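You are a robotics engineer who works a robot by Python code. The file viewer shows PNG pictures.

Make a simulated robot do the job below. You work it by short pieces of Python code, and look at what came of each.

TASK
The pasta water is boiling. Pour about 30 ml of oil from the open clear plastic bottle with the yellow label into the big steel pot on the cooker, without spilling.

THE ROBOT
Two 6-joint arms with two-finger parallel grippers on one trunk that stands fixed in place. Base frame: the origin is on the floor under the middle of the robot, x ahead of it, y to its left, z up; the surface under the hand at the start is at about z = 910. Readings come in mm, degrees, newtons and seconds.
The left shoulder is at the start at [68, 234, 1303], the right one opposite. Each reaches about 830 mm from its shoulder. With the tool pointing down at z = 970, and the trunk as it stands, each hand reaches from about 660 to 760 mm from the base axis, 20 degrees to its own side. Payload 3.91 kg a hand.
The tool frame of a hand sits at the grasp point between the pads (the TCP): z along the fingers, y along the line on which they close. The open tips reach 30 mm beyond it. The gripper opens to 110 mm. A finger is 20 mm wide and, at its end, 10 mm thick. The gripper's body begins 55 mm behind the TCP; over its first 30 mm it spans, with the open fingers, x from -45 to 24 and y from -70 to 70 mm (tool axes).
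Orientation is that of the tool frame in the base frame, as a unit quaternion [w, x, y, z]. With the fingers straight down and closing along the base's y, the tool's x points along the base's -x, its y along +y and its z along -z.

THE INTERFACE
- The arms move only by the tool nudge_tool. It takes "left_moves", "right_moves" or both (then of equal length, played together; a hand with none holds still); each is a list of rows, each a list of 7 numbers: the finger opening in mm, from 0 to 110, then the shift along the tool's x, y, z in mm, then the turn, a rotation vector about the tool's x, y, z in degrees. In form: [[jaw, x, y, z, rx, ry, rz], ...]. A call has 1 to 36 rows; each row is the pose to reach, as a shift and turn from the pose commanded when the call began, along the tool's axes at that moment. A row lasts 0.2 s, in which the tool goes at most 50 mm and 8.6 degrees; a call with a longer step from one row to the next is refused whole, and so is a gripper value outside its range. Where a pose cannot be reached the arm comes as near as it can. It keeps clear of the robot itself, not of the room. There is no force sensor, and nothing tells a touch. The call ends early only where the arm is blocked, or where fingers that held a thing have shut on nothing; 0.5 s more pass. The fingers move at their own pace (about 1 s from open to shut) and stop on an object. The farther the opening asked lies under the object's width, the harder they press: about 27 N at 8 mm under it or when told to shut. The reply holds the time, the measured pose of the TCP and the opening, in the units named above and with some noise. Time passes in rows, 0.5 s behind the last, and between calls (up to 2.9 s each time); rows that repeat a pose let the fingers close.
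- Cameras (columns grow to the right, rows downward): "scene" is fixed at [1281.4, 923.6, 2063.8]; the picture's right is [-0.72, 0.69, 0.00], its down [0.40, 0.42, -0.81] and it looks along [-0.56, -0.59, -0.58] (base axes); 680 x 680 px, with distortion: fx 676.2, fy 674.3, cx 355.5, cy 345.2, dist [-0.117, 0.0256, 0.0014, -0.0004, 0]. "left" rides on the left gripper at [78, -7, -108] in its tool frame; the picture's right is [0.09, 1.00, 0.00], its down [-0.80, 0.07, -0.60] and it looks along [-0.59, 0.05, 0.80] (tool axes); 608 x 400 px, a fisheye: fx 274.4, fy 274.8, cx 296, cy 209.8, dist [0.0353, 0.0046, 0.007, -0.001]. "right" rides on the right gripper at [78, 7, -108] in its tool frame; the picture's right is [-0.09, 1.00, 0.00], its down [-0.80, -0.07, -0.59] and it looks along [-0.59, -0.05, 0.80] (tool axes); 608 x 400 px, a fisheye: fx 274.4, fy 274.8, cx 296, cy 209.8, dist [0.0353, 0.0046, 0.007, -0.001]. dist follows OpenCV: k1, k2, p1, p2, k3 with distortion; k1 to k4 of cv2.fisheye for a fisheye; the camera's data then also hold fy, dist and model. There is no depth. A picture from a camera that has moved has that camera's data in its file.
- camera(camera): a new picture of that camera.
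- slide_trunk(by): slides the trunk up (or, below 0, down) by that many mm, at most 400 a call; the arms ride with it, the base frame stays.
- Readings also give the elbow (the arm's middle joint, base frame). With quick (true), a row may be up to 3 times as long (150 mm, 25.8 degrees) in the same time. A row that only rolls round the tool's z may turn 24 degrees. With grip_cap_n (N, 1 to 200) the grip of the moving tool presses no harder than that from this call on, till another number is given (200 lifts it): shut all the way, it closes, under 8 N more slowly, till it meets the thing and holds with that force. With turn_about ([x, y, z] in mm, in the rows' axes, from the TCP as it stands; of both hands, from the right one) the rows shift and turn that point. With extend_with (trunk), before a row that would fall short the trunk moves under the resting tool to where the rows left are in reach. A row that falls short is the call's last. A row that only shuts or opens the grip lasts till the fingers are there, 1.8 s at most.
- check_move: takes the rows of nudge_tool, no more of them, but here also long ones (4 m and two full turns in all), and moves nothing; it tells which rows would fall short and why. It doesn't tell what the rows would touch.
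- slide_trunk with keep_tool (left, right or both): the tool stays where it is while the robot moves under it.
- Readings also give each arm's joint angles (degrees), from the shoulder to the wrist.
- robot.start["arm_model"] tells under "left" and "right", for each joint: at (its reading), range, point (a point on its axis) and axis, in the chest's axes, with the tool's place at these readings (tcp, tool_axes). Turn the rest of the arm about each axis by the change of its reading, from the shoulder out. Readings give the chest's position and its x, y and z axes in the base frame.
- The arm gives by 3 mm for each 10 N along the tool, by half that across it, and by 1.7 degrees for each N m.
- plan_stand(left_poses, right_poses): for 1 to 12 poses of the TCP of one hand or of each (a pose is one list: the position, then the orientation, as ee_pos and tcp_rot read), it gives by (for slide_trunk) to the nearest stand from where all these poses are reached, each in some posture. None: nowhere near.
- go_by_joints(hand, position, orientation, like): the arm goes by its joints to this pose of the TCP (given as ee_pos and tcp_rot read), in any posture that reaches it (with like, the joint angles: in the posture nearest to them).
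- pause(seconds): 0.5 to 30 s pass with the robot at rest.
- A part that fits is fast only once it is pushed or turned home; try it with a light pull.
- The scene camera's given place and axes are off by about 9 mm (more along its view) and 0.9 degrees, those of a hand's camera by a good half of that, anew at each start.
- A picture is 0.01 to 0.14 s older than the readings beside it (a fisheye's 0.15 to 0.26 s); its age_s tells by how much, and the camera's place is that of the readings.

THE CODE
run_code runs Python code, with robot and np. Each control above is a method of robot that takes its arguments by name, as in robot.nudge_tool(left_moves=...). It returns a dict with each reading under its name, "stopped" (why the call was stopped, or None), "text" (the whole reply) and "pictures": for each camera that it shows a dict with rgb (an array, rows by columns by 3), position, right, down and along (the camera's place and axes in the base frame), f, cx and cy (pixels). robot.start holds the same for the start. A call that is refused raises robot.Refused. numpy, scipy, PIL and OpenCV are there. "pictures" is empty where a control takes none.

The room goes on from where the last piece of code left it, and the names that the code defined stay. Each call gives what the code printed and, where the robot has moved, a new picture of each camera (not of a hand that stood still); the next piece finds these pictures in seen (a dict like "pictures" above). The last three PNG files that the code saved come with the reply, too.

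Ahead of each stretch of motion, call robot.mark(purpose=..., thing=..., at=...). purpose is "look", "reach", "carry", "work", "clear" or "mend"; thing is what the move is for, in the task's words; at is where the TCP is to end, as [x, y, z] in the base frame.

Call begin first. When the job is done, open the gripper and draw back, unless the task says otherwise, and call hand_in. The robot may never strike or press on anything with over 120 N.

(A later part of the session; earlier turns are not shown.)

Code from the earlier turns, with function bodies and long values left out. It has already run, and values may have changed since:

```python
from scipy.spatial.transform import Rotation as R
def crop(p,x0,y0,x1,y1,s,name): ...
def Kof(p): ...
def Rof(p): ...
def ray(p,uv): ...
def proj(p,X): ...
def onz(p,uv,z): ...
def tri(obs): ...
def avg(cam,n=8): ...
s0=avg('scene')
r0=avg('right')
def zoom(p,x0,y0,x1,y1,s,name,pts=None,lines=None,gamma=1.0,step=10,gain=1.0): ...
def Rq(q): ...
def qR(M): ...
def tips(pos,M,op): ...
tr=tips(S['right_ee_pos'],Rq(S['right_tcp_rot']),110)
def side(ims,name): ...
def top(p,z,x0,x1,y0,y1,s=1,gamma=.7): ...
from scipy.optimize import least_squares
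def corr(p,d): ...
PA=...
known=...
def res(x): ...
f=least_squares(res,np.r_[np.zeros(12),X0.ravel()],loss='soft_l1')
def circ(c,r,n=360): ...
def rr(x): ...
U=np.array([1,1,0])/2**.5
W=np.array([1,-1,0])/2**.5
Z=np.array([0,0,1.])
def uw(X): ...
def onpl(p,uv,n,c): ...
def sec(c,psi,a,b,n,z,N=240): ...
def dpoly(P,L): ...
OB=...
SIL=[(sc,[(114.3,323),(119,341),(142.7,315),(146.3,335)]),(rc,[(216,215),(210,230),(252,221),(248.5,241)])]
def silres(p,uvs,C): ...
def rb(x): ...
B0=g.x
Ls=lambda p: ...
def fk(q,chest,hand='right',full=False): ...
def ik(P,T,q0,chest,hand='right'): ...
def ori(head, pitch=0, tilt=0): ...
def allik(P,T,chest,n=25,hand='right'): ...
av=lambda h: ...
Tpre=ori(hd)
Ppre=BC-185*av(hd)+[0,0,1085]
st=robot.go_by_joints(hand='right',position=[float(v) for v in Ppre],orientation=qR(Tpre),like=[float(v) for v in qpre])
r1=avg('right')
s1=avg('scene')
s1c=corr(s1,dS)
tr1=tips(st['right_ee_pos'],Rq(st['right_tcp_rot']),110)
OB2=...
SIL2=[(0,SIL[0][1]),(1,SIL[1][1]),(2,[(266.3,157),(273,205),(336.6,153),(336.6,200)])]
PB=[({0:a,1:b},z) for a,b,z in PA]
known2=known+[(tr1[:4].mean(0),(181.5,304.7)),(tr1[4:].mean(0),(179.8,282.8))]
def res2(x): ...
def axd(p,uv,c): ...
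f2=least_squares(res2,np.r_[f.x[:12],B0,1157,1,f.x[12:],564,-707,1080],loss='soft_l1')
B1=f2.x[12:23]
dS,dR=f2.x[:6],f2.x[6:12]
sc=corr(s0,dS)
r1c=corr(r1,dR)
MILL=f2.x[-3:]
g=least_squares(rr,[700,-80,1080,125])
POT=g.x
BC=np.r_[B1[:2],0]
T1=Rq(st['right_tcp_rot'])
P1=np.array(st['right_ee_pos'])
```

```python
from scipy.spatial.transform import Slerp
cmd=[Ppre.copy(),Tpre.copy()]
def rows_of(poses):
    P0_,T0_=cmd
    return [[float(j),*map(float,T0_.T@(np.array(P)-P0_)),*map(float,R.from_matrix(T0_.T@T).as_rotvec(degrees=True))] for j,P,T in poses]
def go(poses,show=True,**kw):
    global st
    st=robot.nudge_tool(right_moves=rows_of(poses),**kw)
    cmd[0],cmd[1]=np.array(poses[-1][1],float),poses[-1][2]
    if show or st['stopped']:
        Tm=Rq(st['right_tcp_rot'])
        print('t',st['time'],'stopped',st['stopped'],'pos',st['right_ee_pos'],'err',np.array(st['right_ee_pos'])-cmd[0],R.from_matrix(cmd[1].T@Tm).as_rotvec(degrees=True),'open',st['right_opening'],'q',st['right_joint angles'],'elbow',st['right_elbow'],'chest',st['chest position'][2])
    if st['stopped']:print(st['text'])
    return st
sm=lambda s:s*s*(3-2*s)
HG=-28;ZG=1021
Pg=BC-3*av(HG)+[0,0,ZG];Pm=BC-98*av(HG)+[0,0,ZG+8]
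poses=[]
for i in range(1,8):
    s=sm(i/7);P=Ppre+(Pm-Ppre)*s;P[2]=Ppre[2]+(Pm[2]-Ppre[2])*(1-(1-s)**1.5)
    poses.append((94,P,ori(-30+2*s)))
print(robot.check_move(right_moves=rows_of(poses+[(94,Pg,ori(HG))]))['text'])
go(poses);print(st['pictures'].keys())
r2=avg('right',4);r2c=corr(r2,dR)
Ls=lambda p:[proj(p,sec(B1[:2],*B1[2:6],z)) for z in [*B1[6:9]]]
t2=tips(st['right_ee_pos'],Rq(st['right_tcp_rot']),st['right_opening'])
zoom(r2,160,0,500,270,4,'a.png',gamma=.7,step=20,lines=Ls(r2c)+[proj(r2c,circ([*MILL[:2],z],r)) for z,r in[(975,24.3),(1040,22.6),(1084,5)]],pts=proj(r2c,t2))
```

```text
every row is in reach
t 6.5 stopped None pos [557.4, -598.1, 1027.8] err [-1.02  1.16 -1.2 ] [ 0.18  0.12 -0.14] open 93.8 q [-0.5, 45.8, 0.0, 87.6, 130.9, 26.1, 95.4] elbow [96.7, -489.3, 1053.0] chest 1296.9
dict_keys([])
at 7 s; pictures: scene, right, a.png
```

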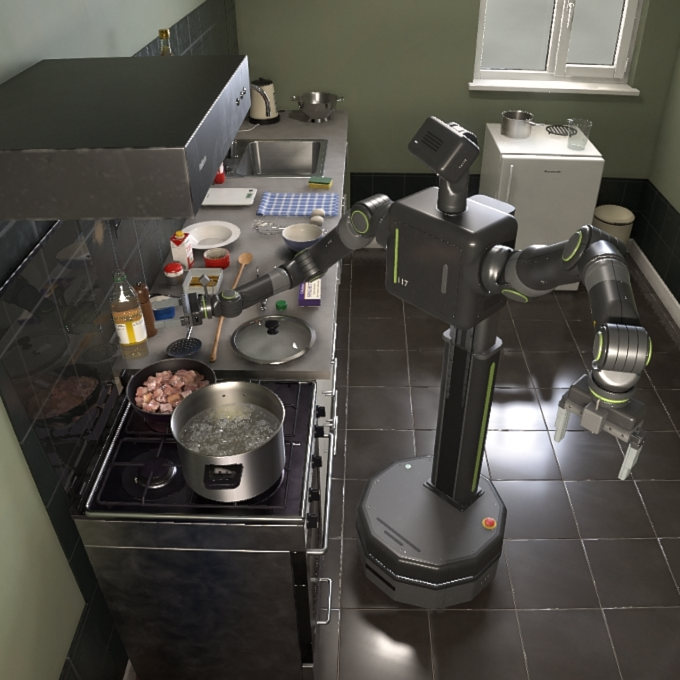

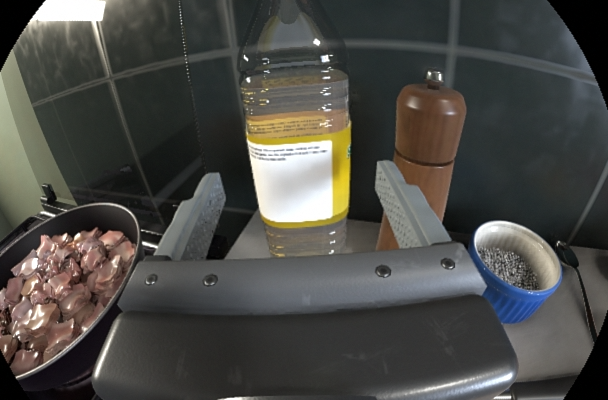

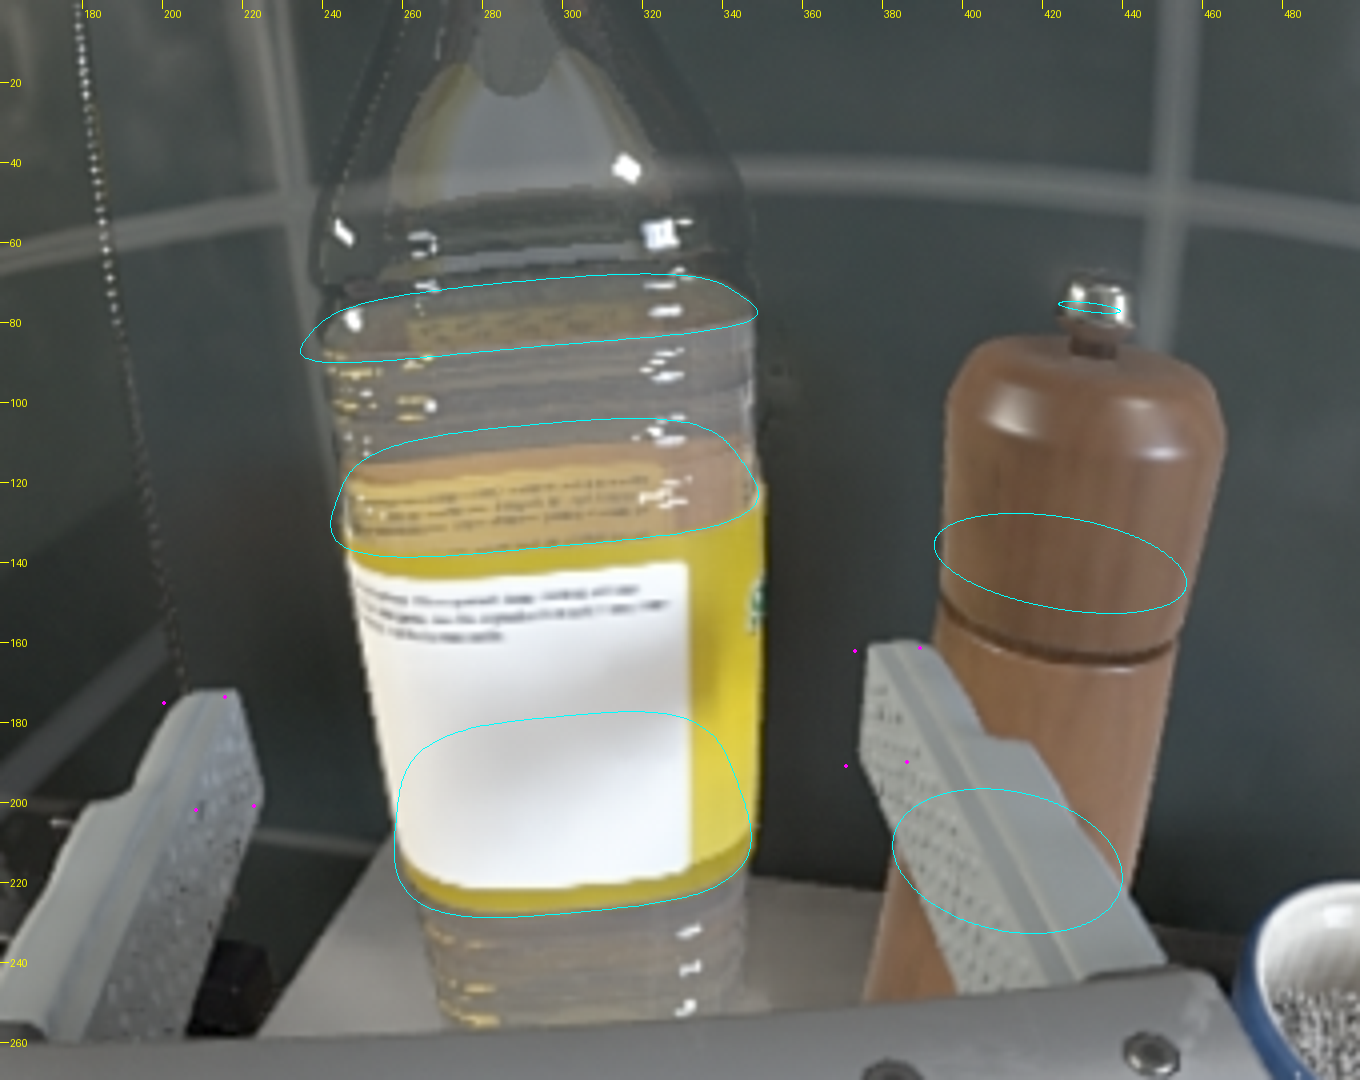

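```python
TG=ori(HG);Pg=BC-2*av(HG)+[0,0,ZG+1]+0.5*TG[:,1]
poses=[(94,Pm+(Pg-Pm)*sm(i/7),TG) for i in range(1,8)]+[(94,Pg,TG),(0,Pg,TG)]
go(poses,grip_cap_n=18)
r3=avg('right',6);s3=avg('scene',4)
zoom(r3,150,0,480,270,4,'a.png',gamma=.7,step=20)
side([zoom(s1,90,250,200,380,6,None,gamma=.7),zoom(s3,90,250,200,380,6,None,gamma=.7)],'b.png')
stG=st
```

```text
t 9.7 stopped None pos [641.9, -644.6, 1020.1] err [-1.05  0.17 -1.9 ] [ 0.34 -0.04 -0.18] open 77.7 q [17.6, 42.8, 0.0, 60.7, 110.0, 13.5, 111.7] elbow [199.5, -468.3, 1061.9] chest 1297.9
at 10 s; pictures: scene, right, a.png, b.png
```

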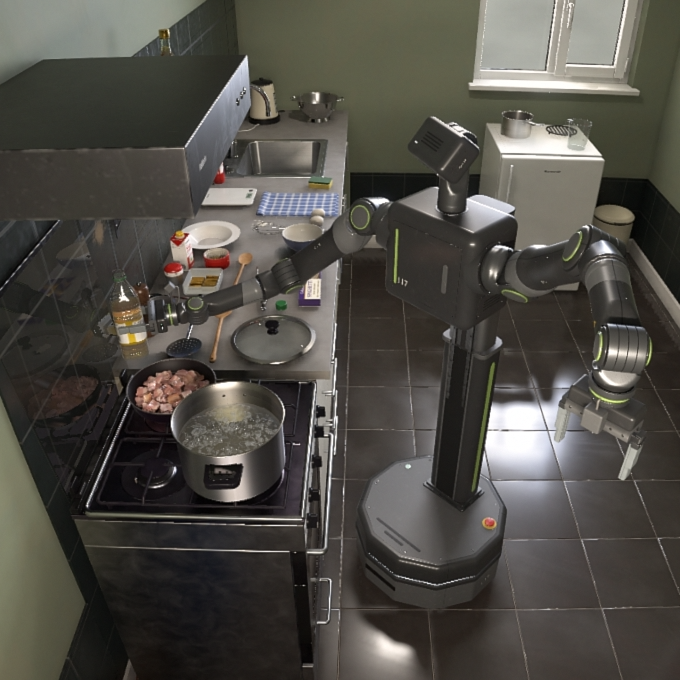

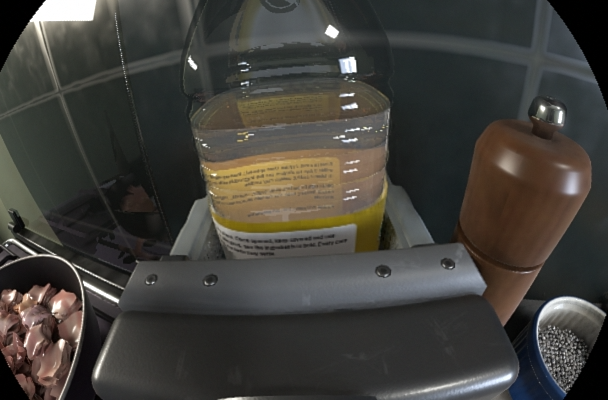

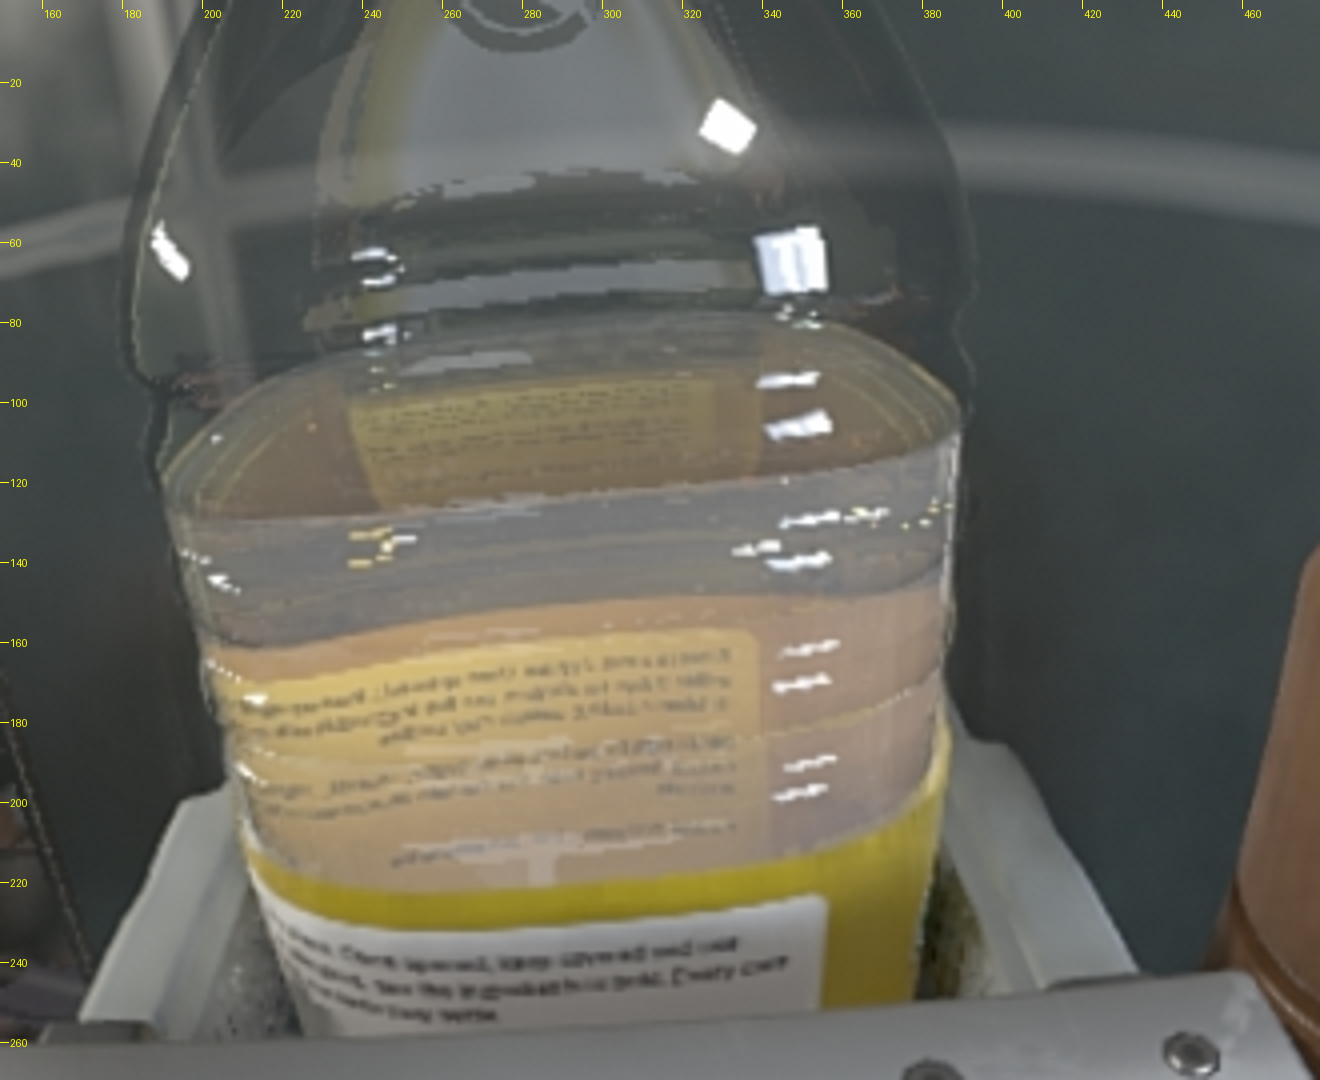

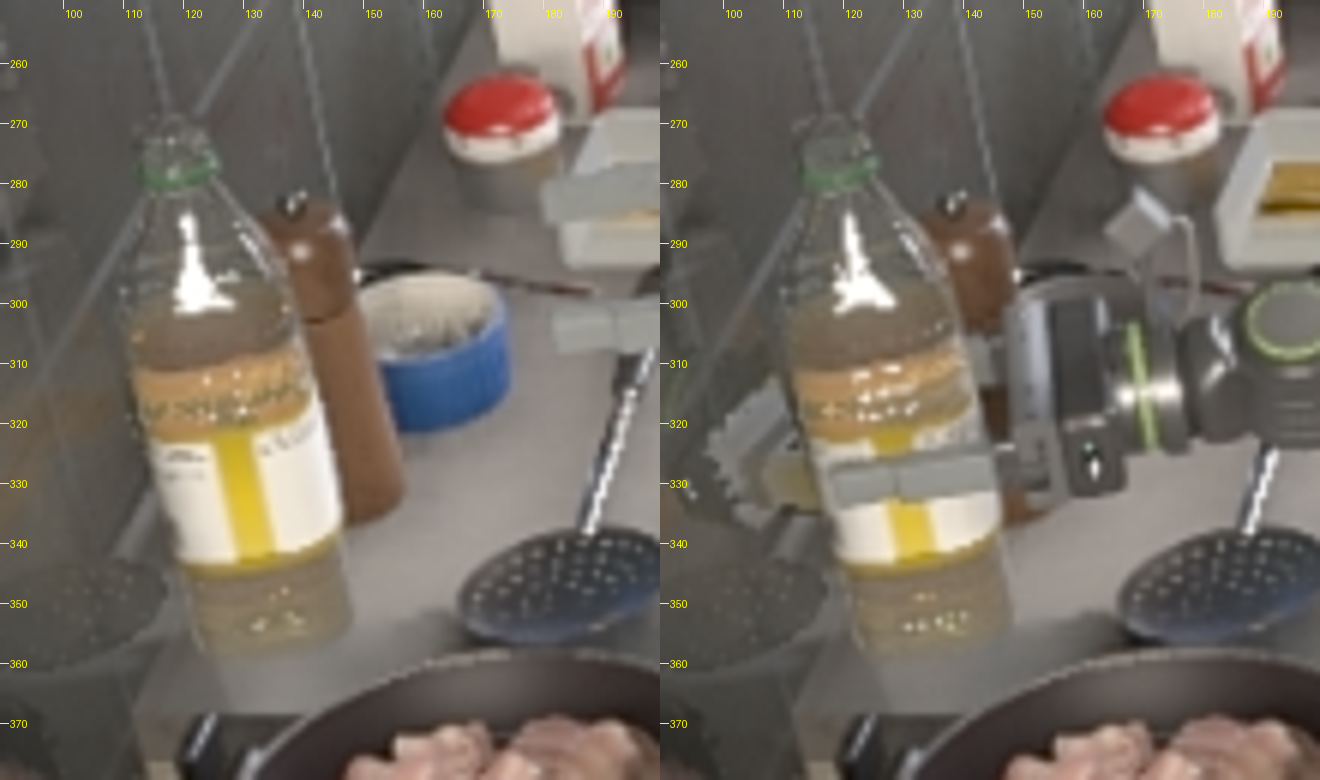

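```python
def intool(p,s):
    T=Rq(s['right_tcp_rot']);P=np.array(s['right_ee_pos']);q=dict(p)
    q['position']=T.T@(p['position']-P)
    for k in('right','down','along'):q[k]=T.T@p[k]
    return q
r3c=corr(r3,dR);CT=intool(r3c,stG);print({k:CT[k] for k in('position','right','down','along')},intool(r3,stG)['position'])
def edge(img,u,v0,v1,feat,sgn,hw=2):
    a=img[v0:v1,u-hw:u+hw+1].mean(1);g=np.diff(feat(a))*sgn;i=int(np.argmax(g[1:-1]))+1
    w=np.maximum(g[i-1:i+2],0);return v0+.5+(w*np.arange(i-1,i+2)).sum()/w.sum()
I=r3['rgb']
lev0=[(u,edge(I,u,int(v)-4,int(v)+6,lambda a:a[:,2],1)) for u,v in[(200,128),(210,129),(225,129),(240,128),(255,127),(295,123),(310,121),(325,120),(340,118),(355,117),(370,114),(380,112)]]
lab0=[(u,edge(I,u,int(v)-4,int(v)+6,lambda a:a[:,2],-1)) for u,v in[(220,218),(230,222),(245,223),(260,223),(280,221),(300,220),(320,217),(340,214),(355,211),(370,204)]]
back0=[(u,edge(I,u,int(v)-4,int(v)+5,lambda a:a[:,0],1,1)) for u,v in[(205,103),(215,96),(225,91),(355,81),(365,84),(375,90),(383,96)]]
print(np.array(lev0).T,np.array(lab0).T,np.array(back0).T)
def rb3(x):
    o=list(dpoly(lab0,proj(r3c,sec(x[:2],x[2],x[3],x[3],x[4],x[5]))))+list(dpoly(lev0+back0,proj(r3c,sec(x[:2],x[2],x[3]-x[7],x[3]-x[7],x[4],x[6]))))
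    o+=list(np.array(silres(r3c,[(387,190),(381,232),(210,210),(221,250)],sec(x[:2],x[2],x[3],x[3],x[4],0)))*2)
    o+=list(np.array(silres(r3c,[(189.5,120),(389.5,104)],sec(x[:2],x[2],x[3]-x[7],x[3]-x[7],x[4],0)))*2)
    o+=[(x[3]-40)/.5]
    return np.array(o)
g=least_squares(rb3,[*B1[:3],40,3.4,1045,1079,1.5],loss='soft_l1');print(g.x,g.cost);B3=g.x
prof=[(axd(r1c,uv,B1)) for uv in[(275,21),(275.5,32),(277,45),(277.5,53),(273.5,66),(267,80),(262.5,93),(261,105),(304.5,18.7),(305.3,30),(306,44),(308.5,51),(316,64),(324,78),(330,91),(334,104)]];print(prof)
print([axd(r3c,uv,B3) for uv in[(198.5,1),(190,20),(183,45),(179.5,70),(180,90),(184,110),(192,145),(367,1),(378,20),(388,42),(393,65),(392,100),(390,130)]])
zoom(r3,150,0,480,270,4,'a.png',gamma=.7,step=20,lines=[proj(r3c,sec(B3[:2],B3[2],B3[3]-d,B3[3]-d,B3[4],z)) for d,z in[(0,B3[5]),(B3[7],B3[6])]],pts=lev0+lab0+back0)
zoom(r1,255,10,345,130,10,'b.png',gamma=.6,step=5,gain=2)
```

```text
{'position': array([  83.75,    5.89, -110.86]), 'right': array([-0.08,  1.  ,  0.  ]), 'down': array([-0.8 , -0.06, -0.59]), 'along': array([-0.59, -0.05,  0.8 ])} [  78.51    5.83 -107.66]
[[200.   210.   225.   240.   255.   295.   310.   325.   340.   355.   370.   380.  ]
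 [129.64 129.46 128.93 128.24 126.04 122.58 121.43 120.38 118.88 117.16 114.58 112.41]] [[220.   230.   245.   260.   280.   300.   320.   340.   355.   370.  ]
 [217.42 220.37 222.41 222.58 221.53 219.62 218.35 215.51 212.4  206.55]] [[205.   215.   225.   355.   365.   375.   383.  ]
 [102.85  95.02  93.72  80.12  82.5   87.79  93.68]]
[ 646.03 -646.95  -25.32   39.99    3.2  1043.69 1078.29    1.75] 5.185869139145138
[(-14.5, 1181.6), (-15.1, 1170.3), (-14.9, 1156.8), (-15.1, 1148.4), (-20.5, 1135.3), (-28.8, 1121.3), (-35.1, 1108.0), (-38.3, 1095.2), (14.6, 1181.5), (14.6, 1169.9), (14.3, 1155.4), (16.4, 1148.0), (23.3, 1134.0), (30.8, 1118.8), (36.6, 1104.7), (40.5, 1090.3)]
[(-29.8, 1120.6), (-33.9, 1114.0), (-37.9, 1105.4), (-41.0, 1096.7), (-42.4, 1089.4), (-42.6, 1081.5), (-43.0, 1067.0), (32.5, 1114.8), (36.3, 1107.7), (39.9, 1099.7), (42.0, 1091.3), (42.2, 1077.8), (42.2, 1065.4)]
at 10 s; pictures: a.png, b.png
```

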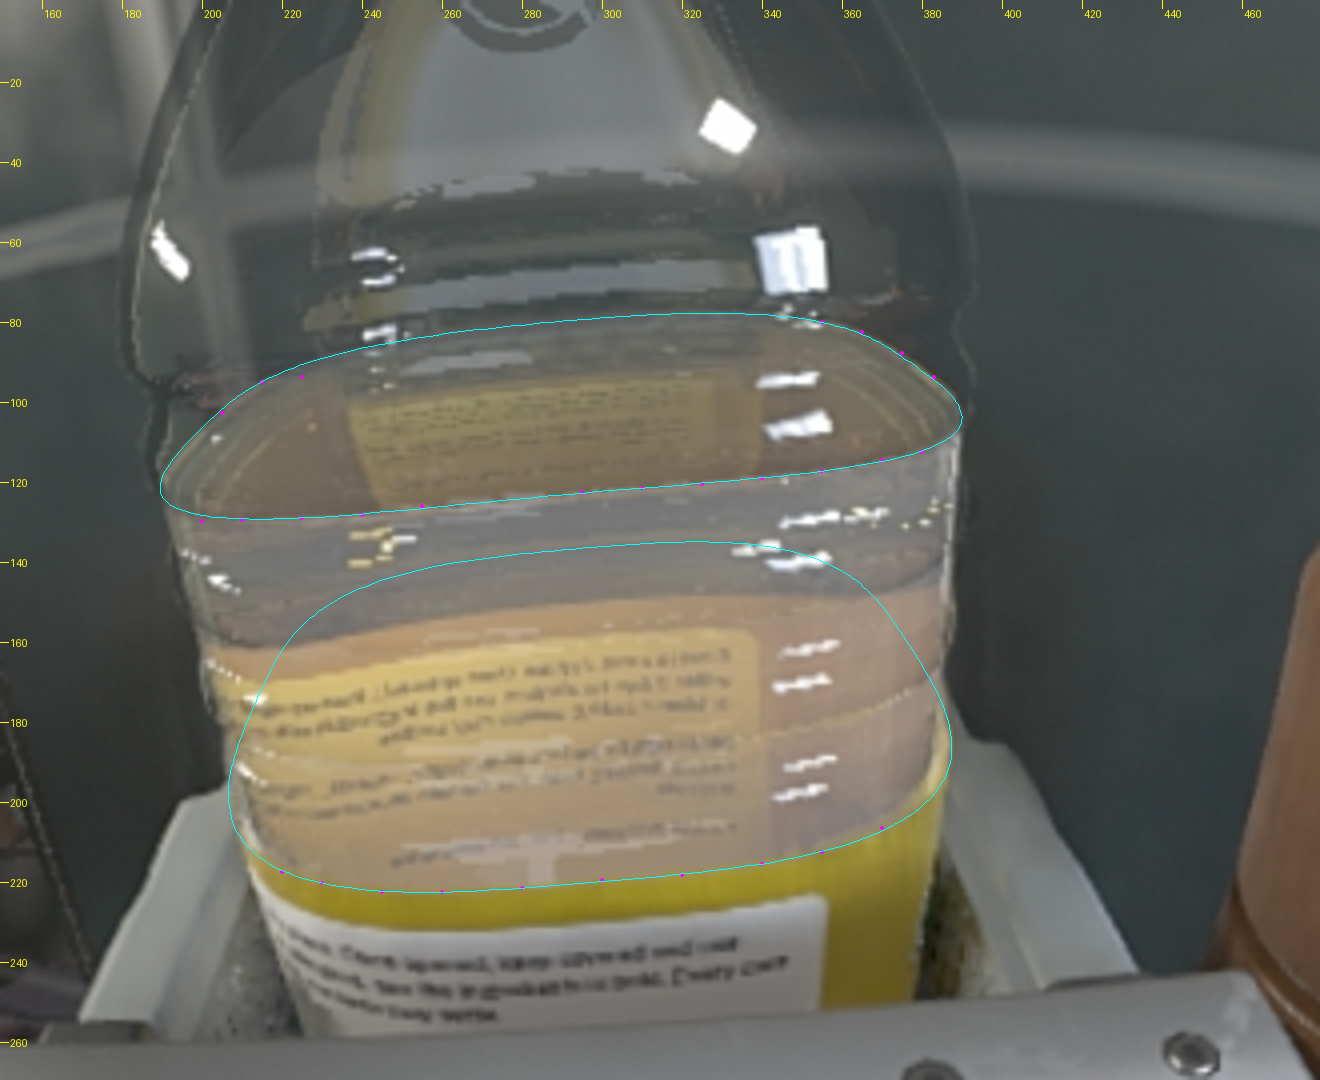

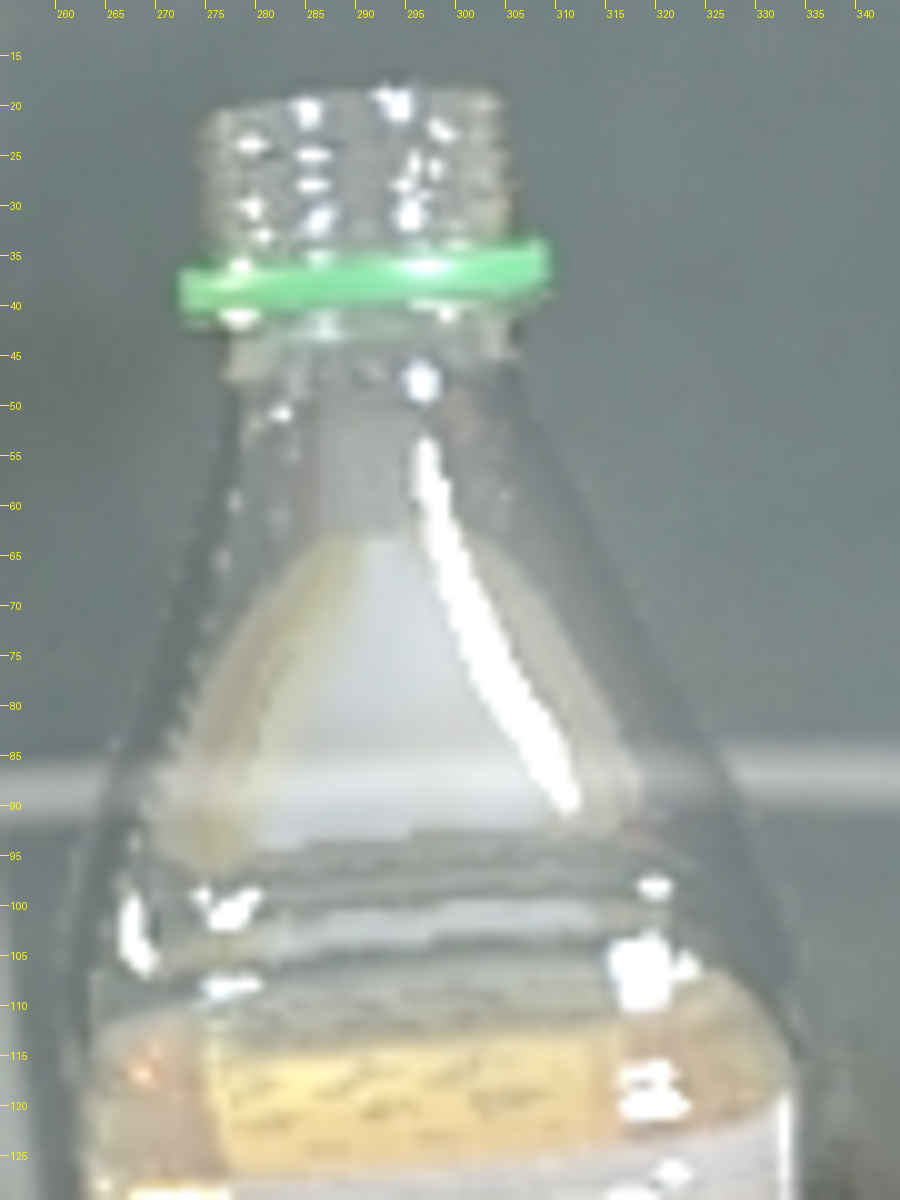

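```python
from scipy.interpolate import PchipInterpolator
from scipy.optimize import brentq
PG=np.array(stG['right_ee_pos']);TGm=Rq(stG['right_tcp_rot'])
# bottle frame (origin base centre, z up, x along heading) in tool frame
Rb=TGm.T@R.from_euler('z',B3[2],degrees=True).as_matrix();Ob=TGm.T@(np.r_[B3[:2],910]-PG);print(Ob)
HB=271.
aF=PchipInterpolator([0,2,6,14,175,185,196,210,224,238,246,HB],[28,33,36,38.25,38.25,37.5,34.0,27.7,20.2,14.3,13.0,13.0])
nF=lambda s:np.interp(s,[0,178,240,HB],[3.2,3.2,2,2])
ss=np.arange(2.25,HB,.5);tt=(np.arange(120)+.5)/60-1
A_=aF(ss)[:,None];N_=nF(ss)[:,None];XX=A_*tt;YH=A_*(1-np.abs(tt)**N_)**(1/N_);DW=A_/60*.5;SS=ss[:,None]+0*XX
def vol(n,h):
    # volume (ml) of n.p<h in bottle frame
    c=h-n[0]*XX-n[2]*SS;ny=max(abs(n[1]),.01)
    return (np.clip(c/ny+YH,0,2*YH)*DW).sum()/1000
V0=vol(Z,B3[6]-910);print('V0',V0,'full',vol(Z,300),'ml/mm',(V0-vol(Z,B3[6]-916))/6)
def upb(T): return Rb.T@(T.T@Z)
def liph(n): return n[2]*HB-13*np.hypot(n[0],n[1])
def levh(n,V): return brentq(lambda h:vol(n,h)-V,-50,300)
for a in(45,55,60,64,66,68,70,71,72,73,74,75,76,77,78,80):
    n=upb(ori(0,0,a));print(a,'keeps',round(vol(n,liph(n))-V0,1),'head',round(levh(n,V0)-liph(n),1),'head after 30',round(levh(n,V0-30)-liph(n),1))
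LIP=Ob+Rb@np.array([0,13,HB]);print('lip tool',LIP)
```

```text
[-110.1    -0.18    4.82]
V0 865.6196587902728 full 1107.4783797044356 ml/mm 5.238386782728544
45 keeps 235.0 head -63.0 head after 30 -67.4
55 keeps 231.7 head -46.9 head after 30 -50.7
60 keeps 223.8 head -38.0 head after 30 -41.5
64 keeps 206.7 head -30.4 head after 30 -33.7
66 keeps 194.3 head -26.5 head after 30 -29.6
68 keeps 178.8 head -22.5 head after 30 -25.5
70 keeps 159.4 head -18.4 head after 30 -21.2
71 keeps 147.9 head -16.3 head after 30 -19.0
72 keeps 135.0 head -14.1 head after 30 -16.8
73 keeps 120.4 head -12.0 head after 30 -14.6
74 keeps 103.8 head -9.8 head after 30 -12.3
75 keeps 84.9 head -7.5 head after 30 -9.9
76 keeps 63.0 head -5.2 head after 30 -7.6
77 keeps 37.7 head -2.9 head after 30 -5.1
78 keeps 8.0 head -0.6 head after 30 -2.7
80 keeps -68.0 head 4.3 head after 30 2.4
lip tool [160.94 -12.33   4.1 ]
at 10 s; pictures: none, as the robot has not moved
```

```python
def pourpose(tilt,head,lip):
    T=ori(head,0,tilt);return np.array(lip)-T@LIP,T
def bez(C,s):
    C=[np.array(c,float) for c in C]
    while len(C)>1:C=[a+(b-a)*s for a,b in zip(C[:-1],C[1:])]
    return C[0]
bpts=np.vstack([sec([0,0],0,aF(s)+2,aF(s)+2,nF(s),s,24) for s in np.linspace(0,HB,40)])@Rb.T+Ob
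hp=np.array([[x,y,z] for x in(-45,24) for y in(-56,0,56) for z in(-55,-80,-110)]+[[x,y,z] for x in(-13,13) for y in(-56,56) for z in(30,0,-30)]+[[x,y,z] for x in(70,105) for y in(-20,30) for z in(-105,-140)]+[[55*np.cos(t),55*np.sin(t),z] for t in np.arange(0,6.28,.52) for z in(-140,-190,-230)])
def clear(P,T):
    X=np.vstack([bpts,hp])@T.T+P
    def cyl(c,r,z):
        return np.hypot(np.maximum(np.linalg.norm(X[:,:2]-c[:2],axis=1)-r,0),np.maximum(X[:,2]-z,0)).min()
    return np.round([cyl(POT,126,1070),cyl(POT[:2]-150*U[:2],45,1055),cyl(MILL,24,1090),X[:,2].min(),957-(X@W).max()])
UP=120;HP=0
LIPW=np.r_[POT[:2],1152]-22*av(HP+90)
Pl=Pg+[0,0,UP];Pe,Te=pourpose(70,HP,LIPW+[0,0,22]);print(Pl,Pe)
N=30;carry=[]
for i in range(1,N+1):
    t=i/N;s=sm(min(1,t/.85))
    P=bez([Pl,Pl+[-5,90,15],Pe+[-15,-150,25],Pe],s)
    tilt=70*sm(np.clip((t-.25)/.75,0,1));T=ori(HG+(HP-HG)*s,0,tilt);carry.append((0,P,T))
q=np.array(st['right_joint angles']);ch=np.array(st['chest position'])+[0,0,UP]
np.set_printoptions(precision=1)
for j,P,T in carry[1::2]+[(0,*pourpose(81,HP,LIPW))]:
    q,e=ik(P,T,q,ch);print(P,'tilt',round(np.degrees(np.arccos(min(1,T[2,0])))),'lip',P+T@LIP,q,round(e,1),fk(q,ch,full=True)[2][3],clear(P,T))
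```

```text
[ 642.95 -644.77 1142.  ] [ 702.86 -248.9  1130.54]
[ 642.7 -640.  1142.8] tilt 0 lip [ 652.1 -630.9 1303.7] [ 17.9  42.4   0.   60.8 111.2  13.4 110.2] 0.0 [ 199.5 -465.4 1181. ] [ 360.  304.   20. 1033.    2.]
[ 642.7 -626.1 1144.8] tilt 0 lip [ 651.8 -616.8 1305.7] [ 16.8  42.    0.   63.8 116.1  13.5 104.9] 0.0 [ 194.  -464.2 1177.3] [ 352.  298.   32. 1035.   12.]
[ 643.8 -603.3 1147.3] tilt 0 lip [ 652.6 -593.7 1308.3] [ 15.6  41.1   0.   67.9 122.8  13.7  97.3] 0.0 [ 188.2 -460.5 1171.3] [ 334.  286.   52. 1037.   27.]
[ 647.3 -571.9 1149.7] tilt 0 lip [ 655.7 -561.6 1310.6] [ 14.7  39.3   0.   72.4 130.3  14.   87.8] 0.0 [ 184.4 -452.6 1162.9] [ 308.  264.   80. 1040.   45.]
[ 653.4 -532.7 1151.3] tilt 2 lip [ 663.3 -515.9 1311.6] [ 14.4  36.5   0.   76.6 137.9  14.4  75. ] 0.0 [ 184.5 -438.8 1151.8] [ 277.  232.  115. 1040.   66.]
[ 661.8 -487.4 1151.6] tilt 7 lip [ 674.4 -457.  1309.7] [ 14.7  32.4   0.   80.  144.9  14.7  59.1] 0.0 [ 188.8 -418.4 1138.9] [ 239.  195.  154. 1039.   90.]
[ 671.6 -438.6 1150.2] tilt 14 lip [ 686.2 -389.2 1303.3] [ 15.6  27.5   0.   82.3 150.9  14.8  41.3] 0.0 [ 196.1 -391.8 1125.8] [ 197.  158.  197. 1036.  111.]
[ 681.3 -389.3 1147.3] tilt 22 lip [ 696.4 -317.9 1291.4] [ 16.8  22.1   0.   83.4 155.8  14.5  23. ] 0.0 [ 204.7 -361.3 1114.6] [ 151.  121.  239. 1034.  131.]
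[ 689.7 -342.9 1143.2] tilt 32 lip [ 703.4 -249.2 1274. ] [ 17.9  16.9   0.   83.3 159.4  13.8   5.4] 0.0 [ 212.5 -330.6 1106.5] [ 107.   89.  273. 1034.  148.]
[ 696.1 -302.8 1138.5] tilt 41 lip [ 706.9 -188.7 1252.3] [ 18.9  12.4   0.   82.6 162.1  12.8 -10.8] 0.0 [ 218.4 -303.2 1101.8] [  69.   63.  304. 1035.  164.]
[ 700.3 -272.  1134.2] tilt 50 lip [ 707.7 -141.4 1228.8] [ 19.6   9.    0.   81.6 164.   11.9 -24.8] 0.0 [ 222.1 -282.2 1099.5] [  41.   44.  328. 1038.  176.]
[ 702.4 -253.4 1131.3] tilt 58 lip [ 707.2 -110.8 1206.8] [ 20.1   6.8   0.   80.8 164.   11.1 -34.7] 0.7 [ 224.1 -269.1 1098.7] [  26.   33.  342. 1043.  182.]
[ 702.9 -248.9 1130.5] tilt 64 lip [ 707.   -98.7 1189.6] [ 20.2   6.3   0.   80.6 164.   10.9 -41.6] 0.8 [ 224.5 -266.  1098.6] [  22.   31.  344. 1051.  182.]
[ 702.9 -248.9 1130.5] tilt 68 lip [ 707.   -94.7 1178.2] [ 20.2   6.3   0.   80.6 164.   10.9 -45.9] 0.8 [ 224.5 -266.  1098.6] [  23.   31.  342. 1057.  181.]
[ 702.9 -248.9 1130.5] tilt 70 lip [ 707.   -93.4 1174. ] [ 20.2   6.3   0.   80.6 164.   10.9 -47.5] 0.8 [ 224.5 -266.  1098.6] [  24.   31.  342. 1059.  181.]
[ 702.9 -254.3 1139. ] tilt 81 lip [ 707.   -93.4 1152. ] [ 20.3   6.9   0.   81.7 164.   12.  -58. ] 2.8 [ 225.5 -269.7 1099.4] [  37.   32.  338. 1077.  176.]
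at 10 s; pictures: none, as the robot has not moved
```

```python
UP=110;HP=-8
LIPW=np.r_[POT[:2],1152]-20*av(HP+90)
Pe,Te=pourpose(71,HP,LIPW+[0,0,22])
robot.mark(purpose='carry',thing='oil bottle to the big steel pot on the cooker',at=[float(v) for v in Pe])
Pa=Pg+[-6,14,28]
go([(0,bez([Pg,Pg+[0,0,16],Pa],sm(i/4)),TG) for i in range(1,5)])
if not st['stopped'] and st['right_opening']>74:
    st=robot.slide_trunk(by=UP);cmd[0]=cmd[0]+[0,0,UP];print(st['text'])
r4=avg('right',4);st4=st
side([zoom(r3,170,0,420,270,3,None,gamma=.7,step=20,pts=lev0+lab0),zoom(r4,170,0,420,270,3,None,gamma=.7,step=20,pts=lev0+lab0)],'a.png')
```

```text
t 11.7 stopped None pos [636.3, -630.6, 1049.3] err [-0.6  0.2 -0.7] [ 0.3 -0.2 -0.2] open 77.6 q [14.6, 44.9, 0.0, 70.9, 134.7, 18.0, 88.7] elbow [180.4, -478.2, 1063.3] chest 1298.0
time: 13.6
left_ee_pos: [472.3, 638.7, 1427.6]
left_tcp_rot: [-0.001, 0.0, 1.0, 0.0]
left_opening: 109.7
left_joint angles: [-44.3, 142.4, 0.0, 45.7, -23.1, 87.1, 144.5]
left_elbow: [232.2, 464.0, 1616.4]
right_ee_pos: [638.2, -631.1, 1158.0]
right_tcp_rot: [0.171, 0.688, -0.169, 0.685]
right_opening: 77.6
right_joint angles: [14.6, 44.8, 0.0, 70.8, 134.5, 18.0, 88.9]
right_elbow: [179.7, -480.9, 1173.0]
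trunk travel left (down, up): [-903.0, 37.0]
chest position: [6.4, -1.0, 1408.3]
chest axes: [[1.0, 0.0, -0.005], [0.0, 1.0, 0.0008], [0.005, -0.0008, 1.0]]
at 14 s; pictures: scene, right, left, a.png
```

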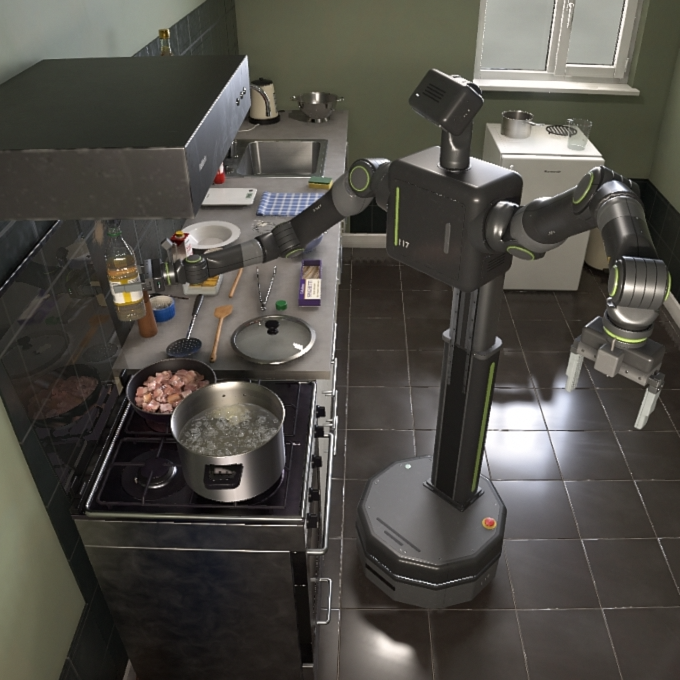

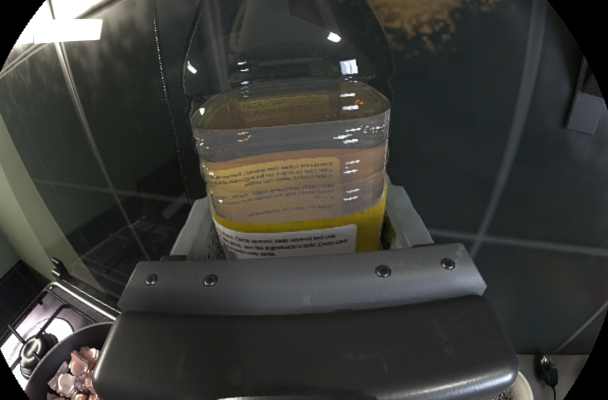

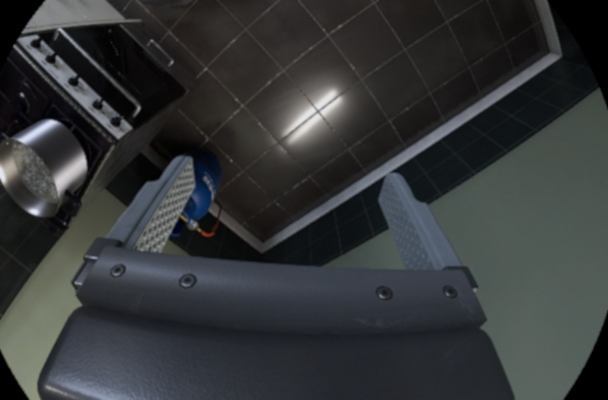

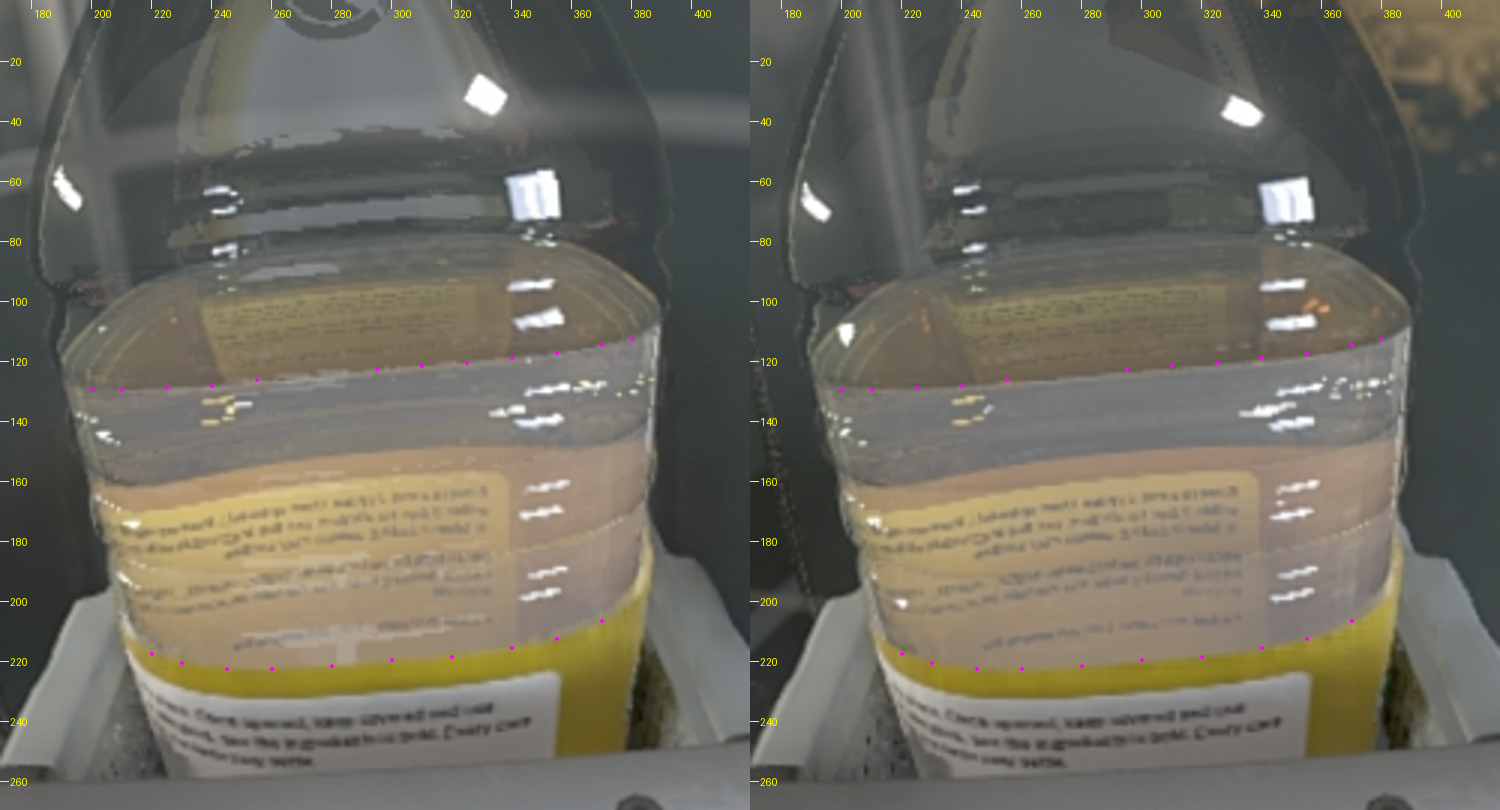

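```python
Pl=cmd[0].copy();Pe,Te=pourpose(70,HP,LIPW+[0,0,24])
N=30;carry=[]
for i in range(1,N+1):
    t=i/N;s=sm(min(1,t/.88))
    P=bez([Pl,Pl+[-8,90,0],Pe+[-15,-150,25],Pe],s)
    tilt=70*sm(np.clip((t-.27)/.73,0,1));carry.append((0,P,ori(HG+(HP-HG)*s,0,tilt)))
q=np.array(st['right_joint angles']);ch=np.array(st['chest position'])
worst=1e9
for j,P,T in carry[2::3]+[(0,*pourpose(82,HP,LIPW))]:
    q,e=ik(P,T,q,ch);c=clear(P,T);worst=min(worst,c[0],c[1]);print(P,round(np.degrees(np.arccos(min(1,T[2,0])))),q,round(e,1),c)
ck=robot.check_move(right_moves=rows_of(carry+[(0,*pourpose(83,HP,LIPW))]))['text'];print(ck)
if 'every row is in reach' in ck and worst>18:
    go(carry)
    r5=avg('right',4);s5=avg('scene',4);l5=avg('left',3);st5=st
    zoom(r5,150,0,480,270,4,'a.png',gamma=.7,step=20)
    lipw=np.array(st['right_ee_pos'])+Rq(st['right_tcp_rot'])@LIP
    side([zoom(s5,150,280,310,480,5,None,gamma=.8,step=20,pts=proj(sc,[lipw,[*lipw[:2],1070],[*lipw[:2],1010]])),zoom(l5,0,100,130,260,6,None,gamma=.8,step=20)],'b.png')
```

```text
[ 636.3 -620.9 1160. ] 0 [ 14.6  43.9   0.   71.6 134.8  18.2  87.8] 0.0 [ 348.  296.   45. 1050.   20.]
[ 635.9 -592.5 1159.8] 0 [ 13.2  42.2   0.   76.2 138.4  19.6  82.5] 0.0 [ 325.  279.   68. 1050.   40.]
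[ 638.5 -546.8 1159.1] 0 [ 12.3  38.6   0.   81.9 142.6  21.3  74.2] 0.0 [ 287.  241.  108. 1049.   70.]
[ 645.4 -486.9 1157. ] 6 [ 12.4  32.5   0.   87.1 146.1  22.9  58.8] 0.0 [ 238.  191.  160. 1044.  103.]
[ 655.2 -418.7 1153. ] 16 [ 13.4  24.2   0.   90.4 147.8  23.5  38.1] 0.0 [ 181.  137.  211. 1039.  136.]
[ 665.2 -350.9 1146.9] 30 [ 14.8  15.3   0.   91.3 147.3  22.8  16.3] 0.0 [ 118.   88.  260. 1036.  166.]
[ 673.  -293.2 1139.9] 44 [ 15.9   7.6   0.   90.3 144.9  21.1  -3. ] 0.0 [  63.   50.  303. 1039.  190.]
[ 677.4 -255.1 1134.3] 57 [ 16.6   2.6   0.   88.8 142.1  19.4 -17.7] 0.0 [  31.   29.  332. 1046.  206.]
[ 678.5 -244.6 1132.5] 66 [ 16.8   1.3   0.   88.3 141.1  18.9 -27.2] 0.0 [  22.   31.  339. 1056.  209.]
[ 678.5 -244.6 1132.5] 70 [ 16.8   1.3   0.   88.3 141.1  18.9 -30.8] 0.0 [  23.   33.  339. 1061.  208.]
[ 677.7 -250.2 1141.8] 82 [ 16.9   2.2   0.   89.9 145.   20.3 -45.9] 0.0 [  39.   35.  337. 1080.  204.]
every row is in reach
t 20.5 stopped None pos [677.9, -244.2, 1132.1] err [-0.6  0.4 -0.4] [-0.  -0.2  0.1] open 77.7 q [16.4, 1.5, 0.0, 89.2, 141.8, 19.1, -31.3] elbow [203.1, -240.6, 1077.5] chest 1407.9
at 21 s; pictures: scene, right, a.png, b.png
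```

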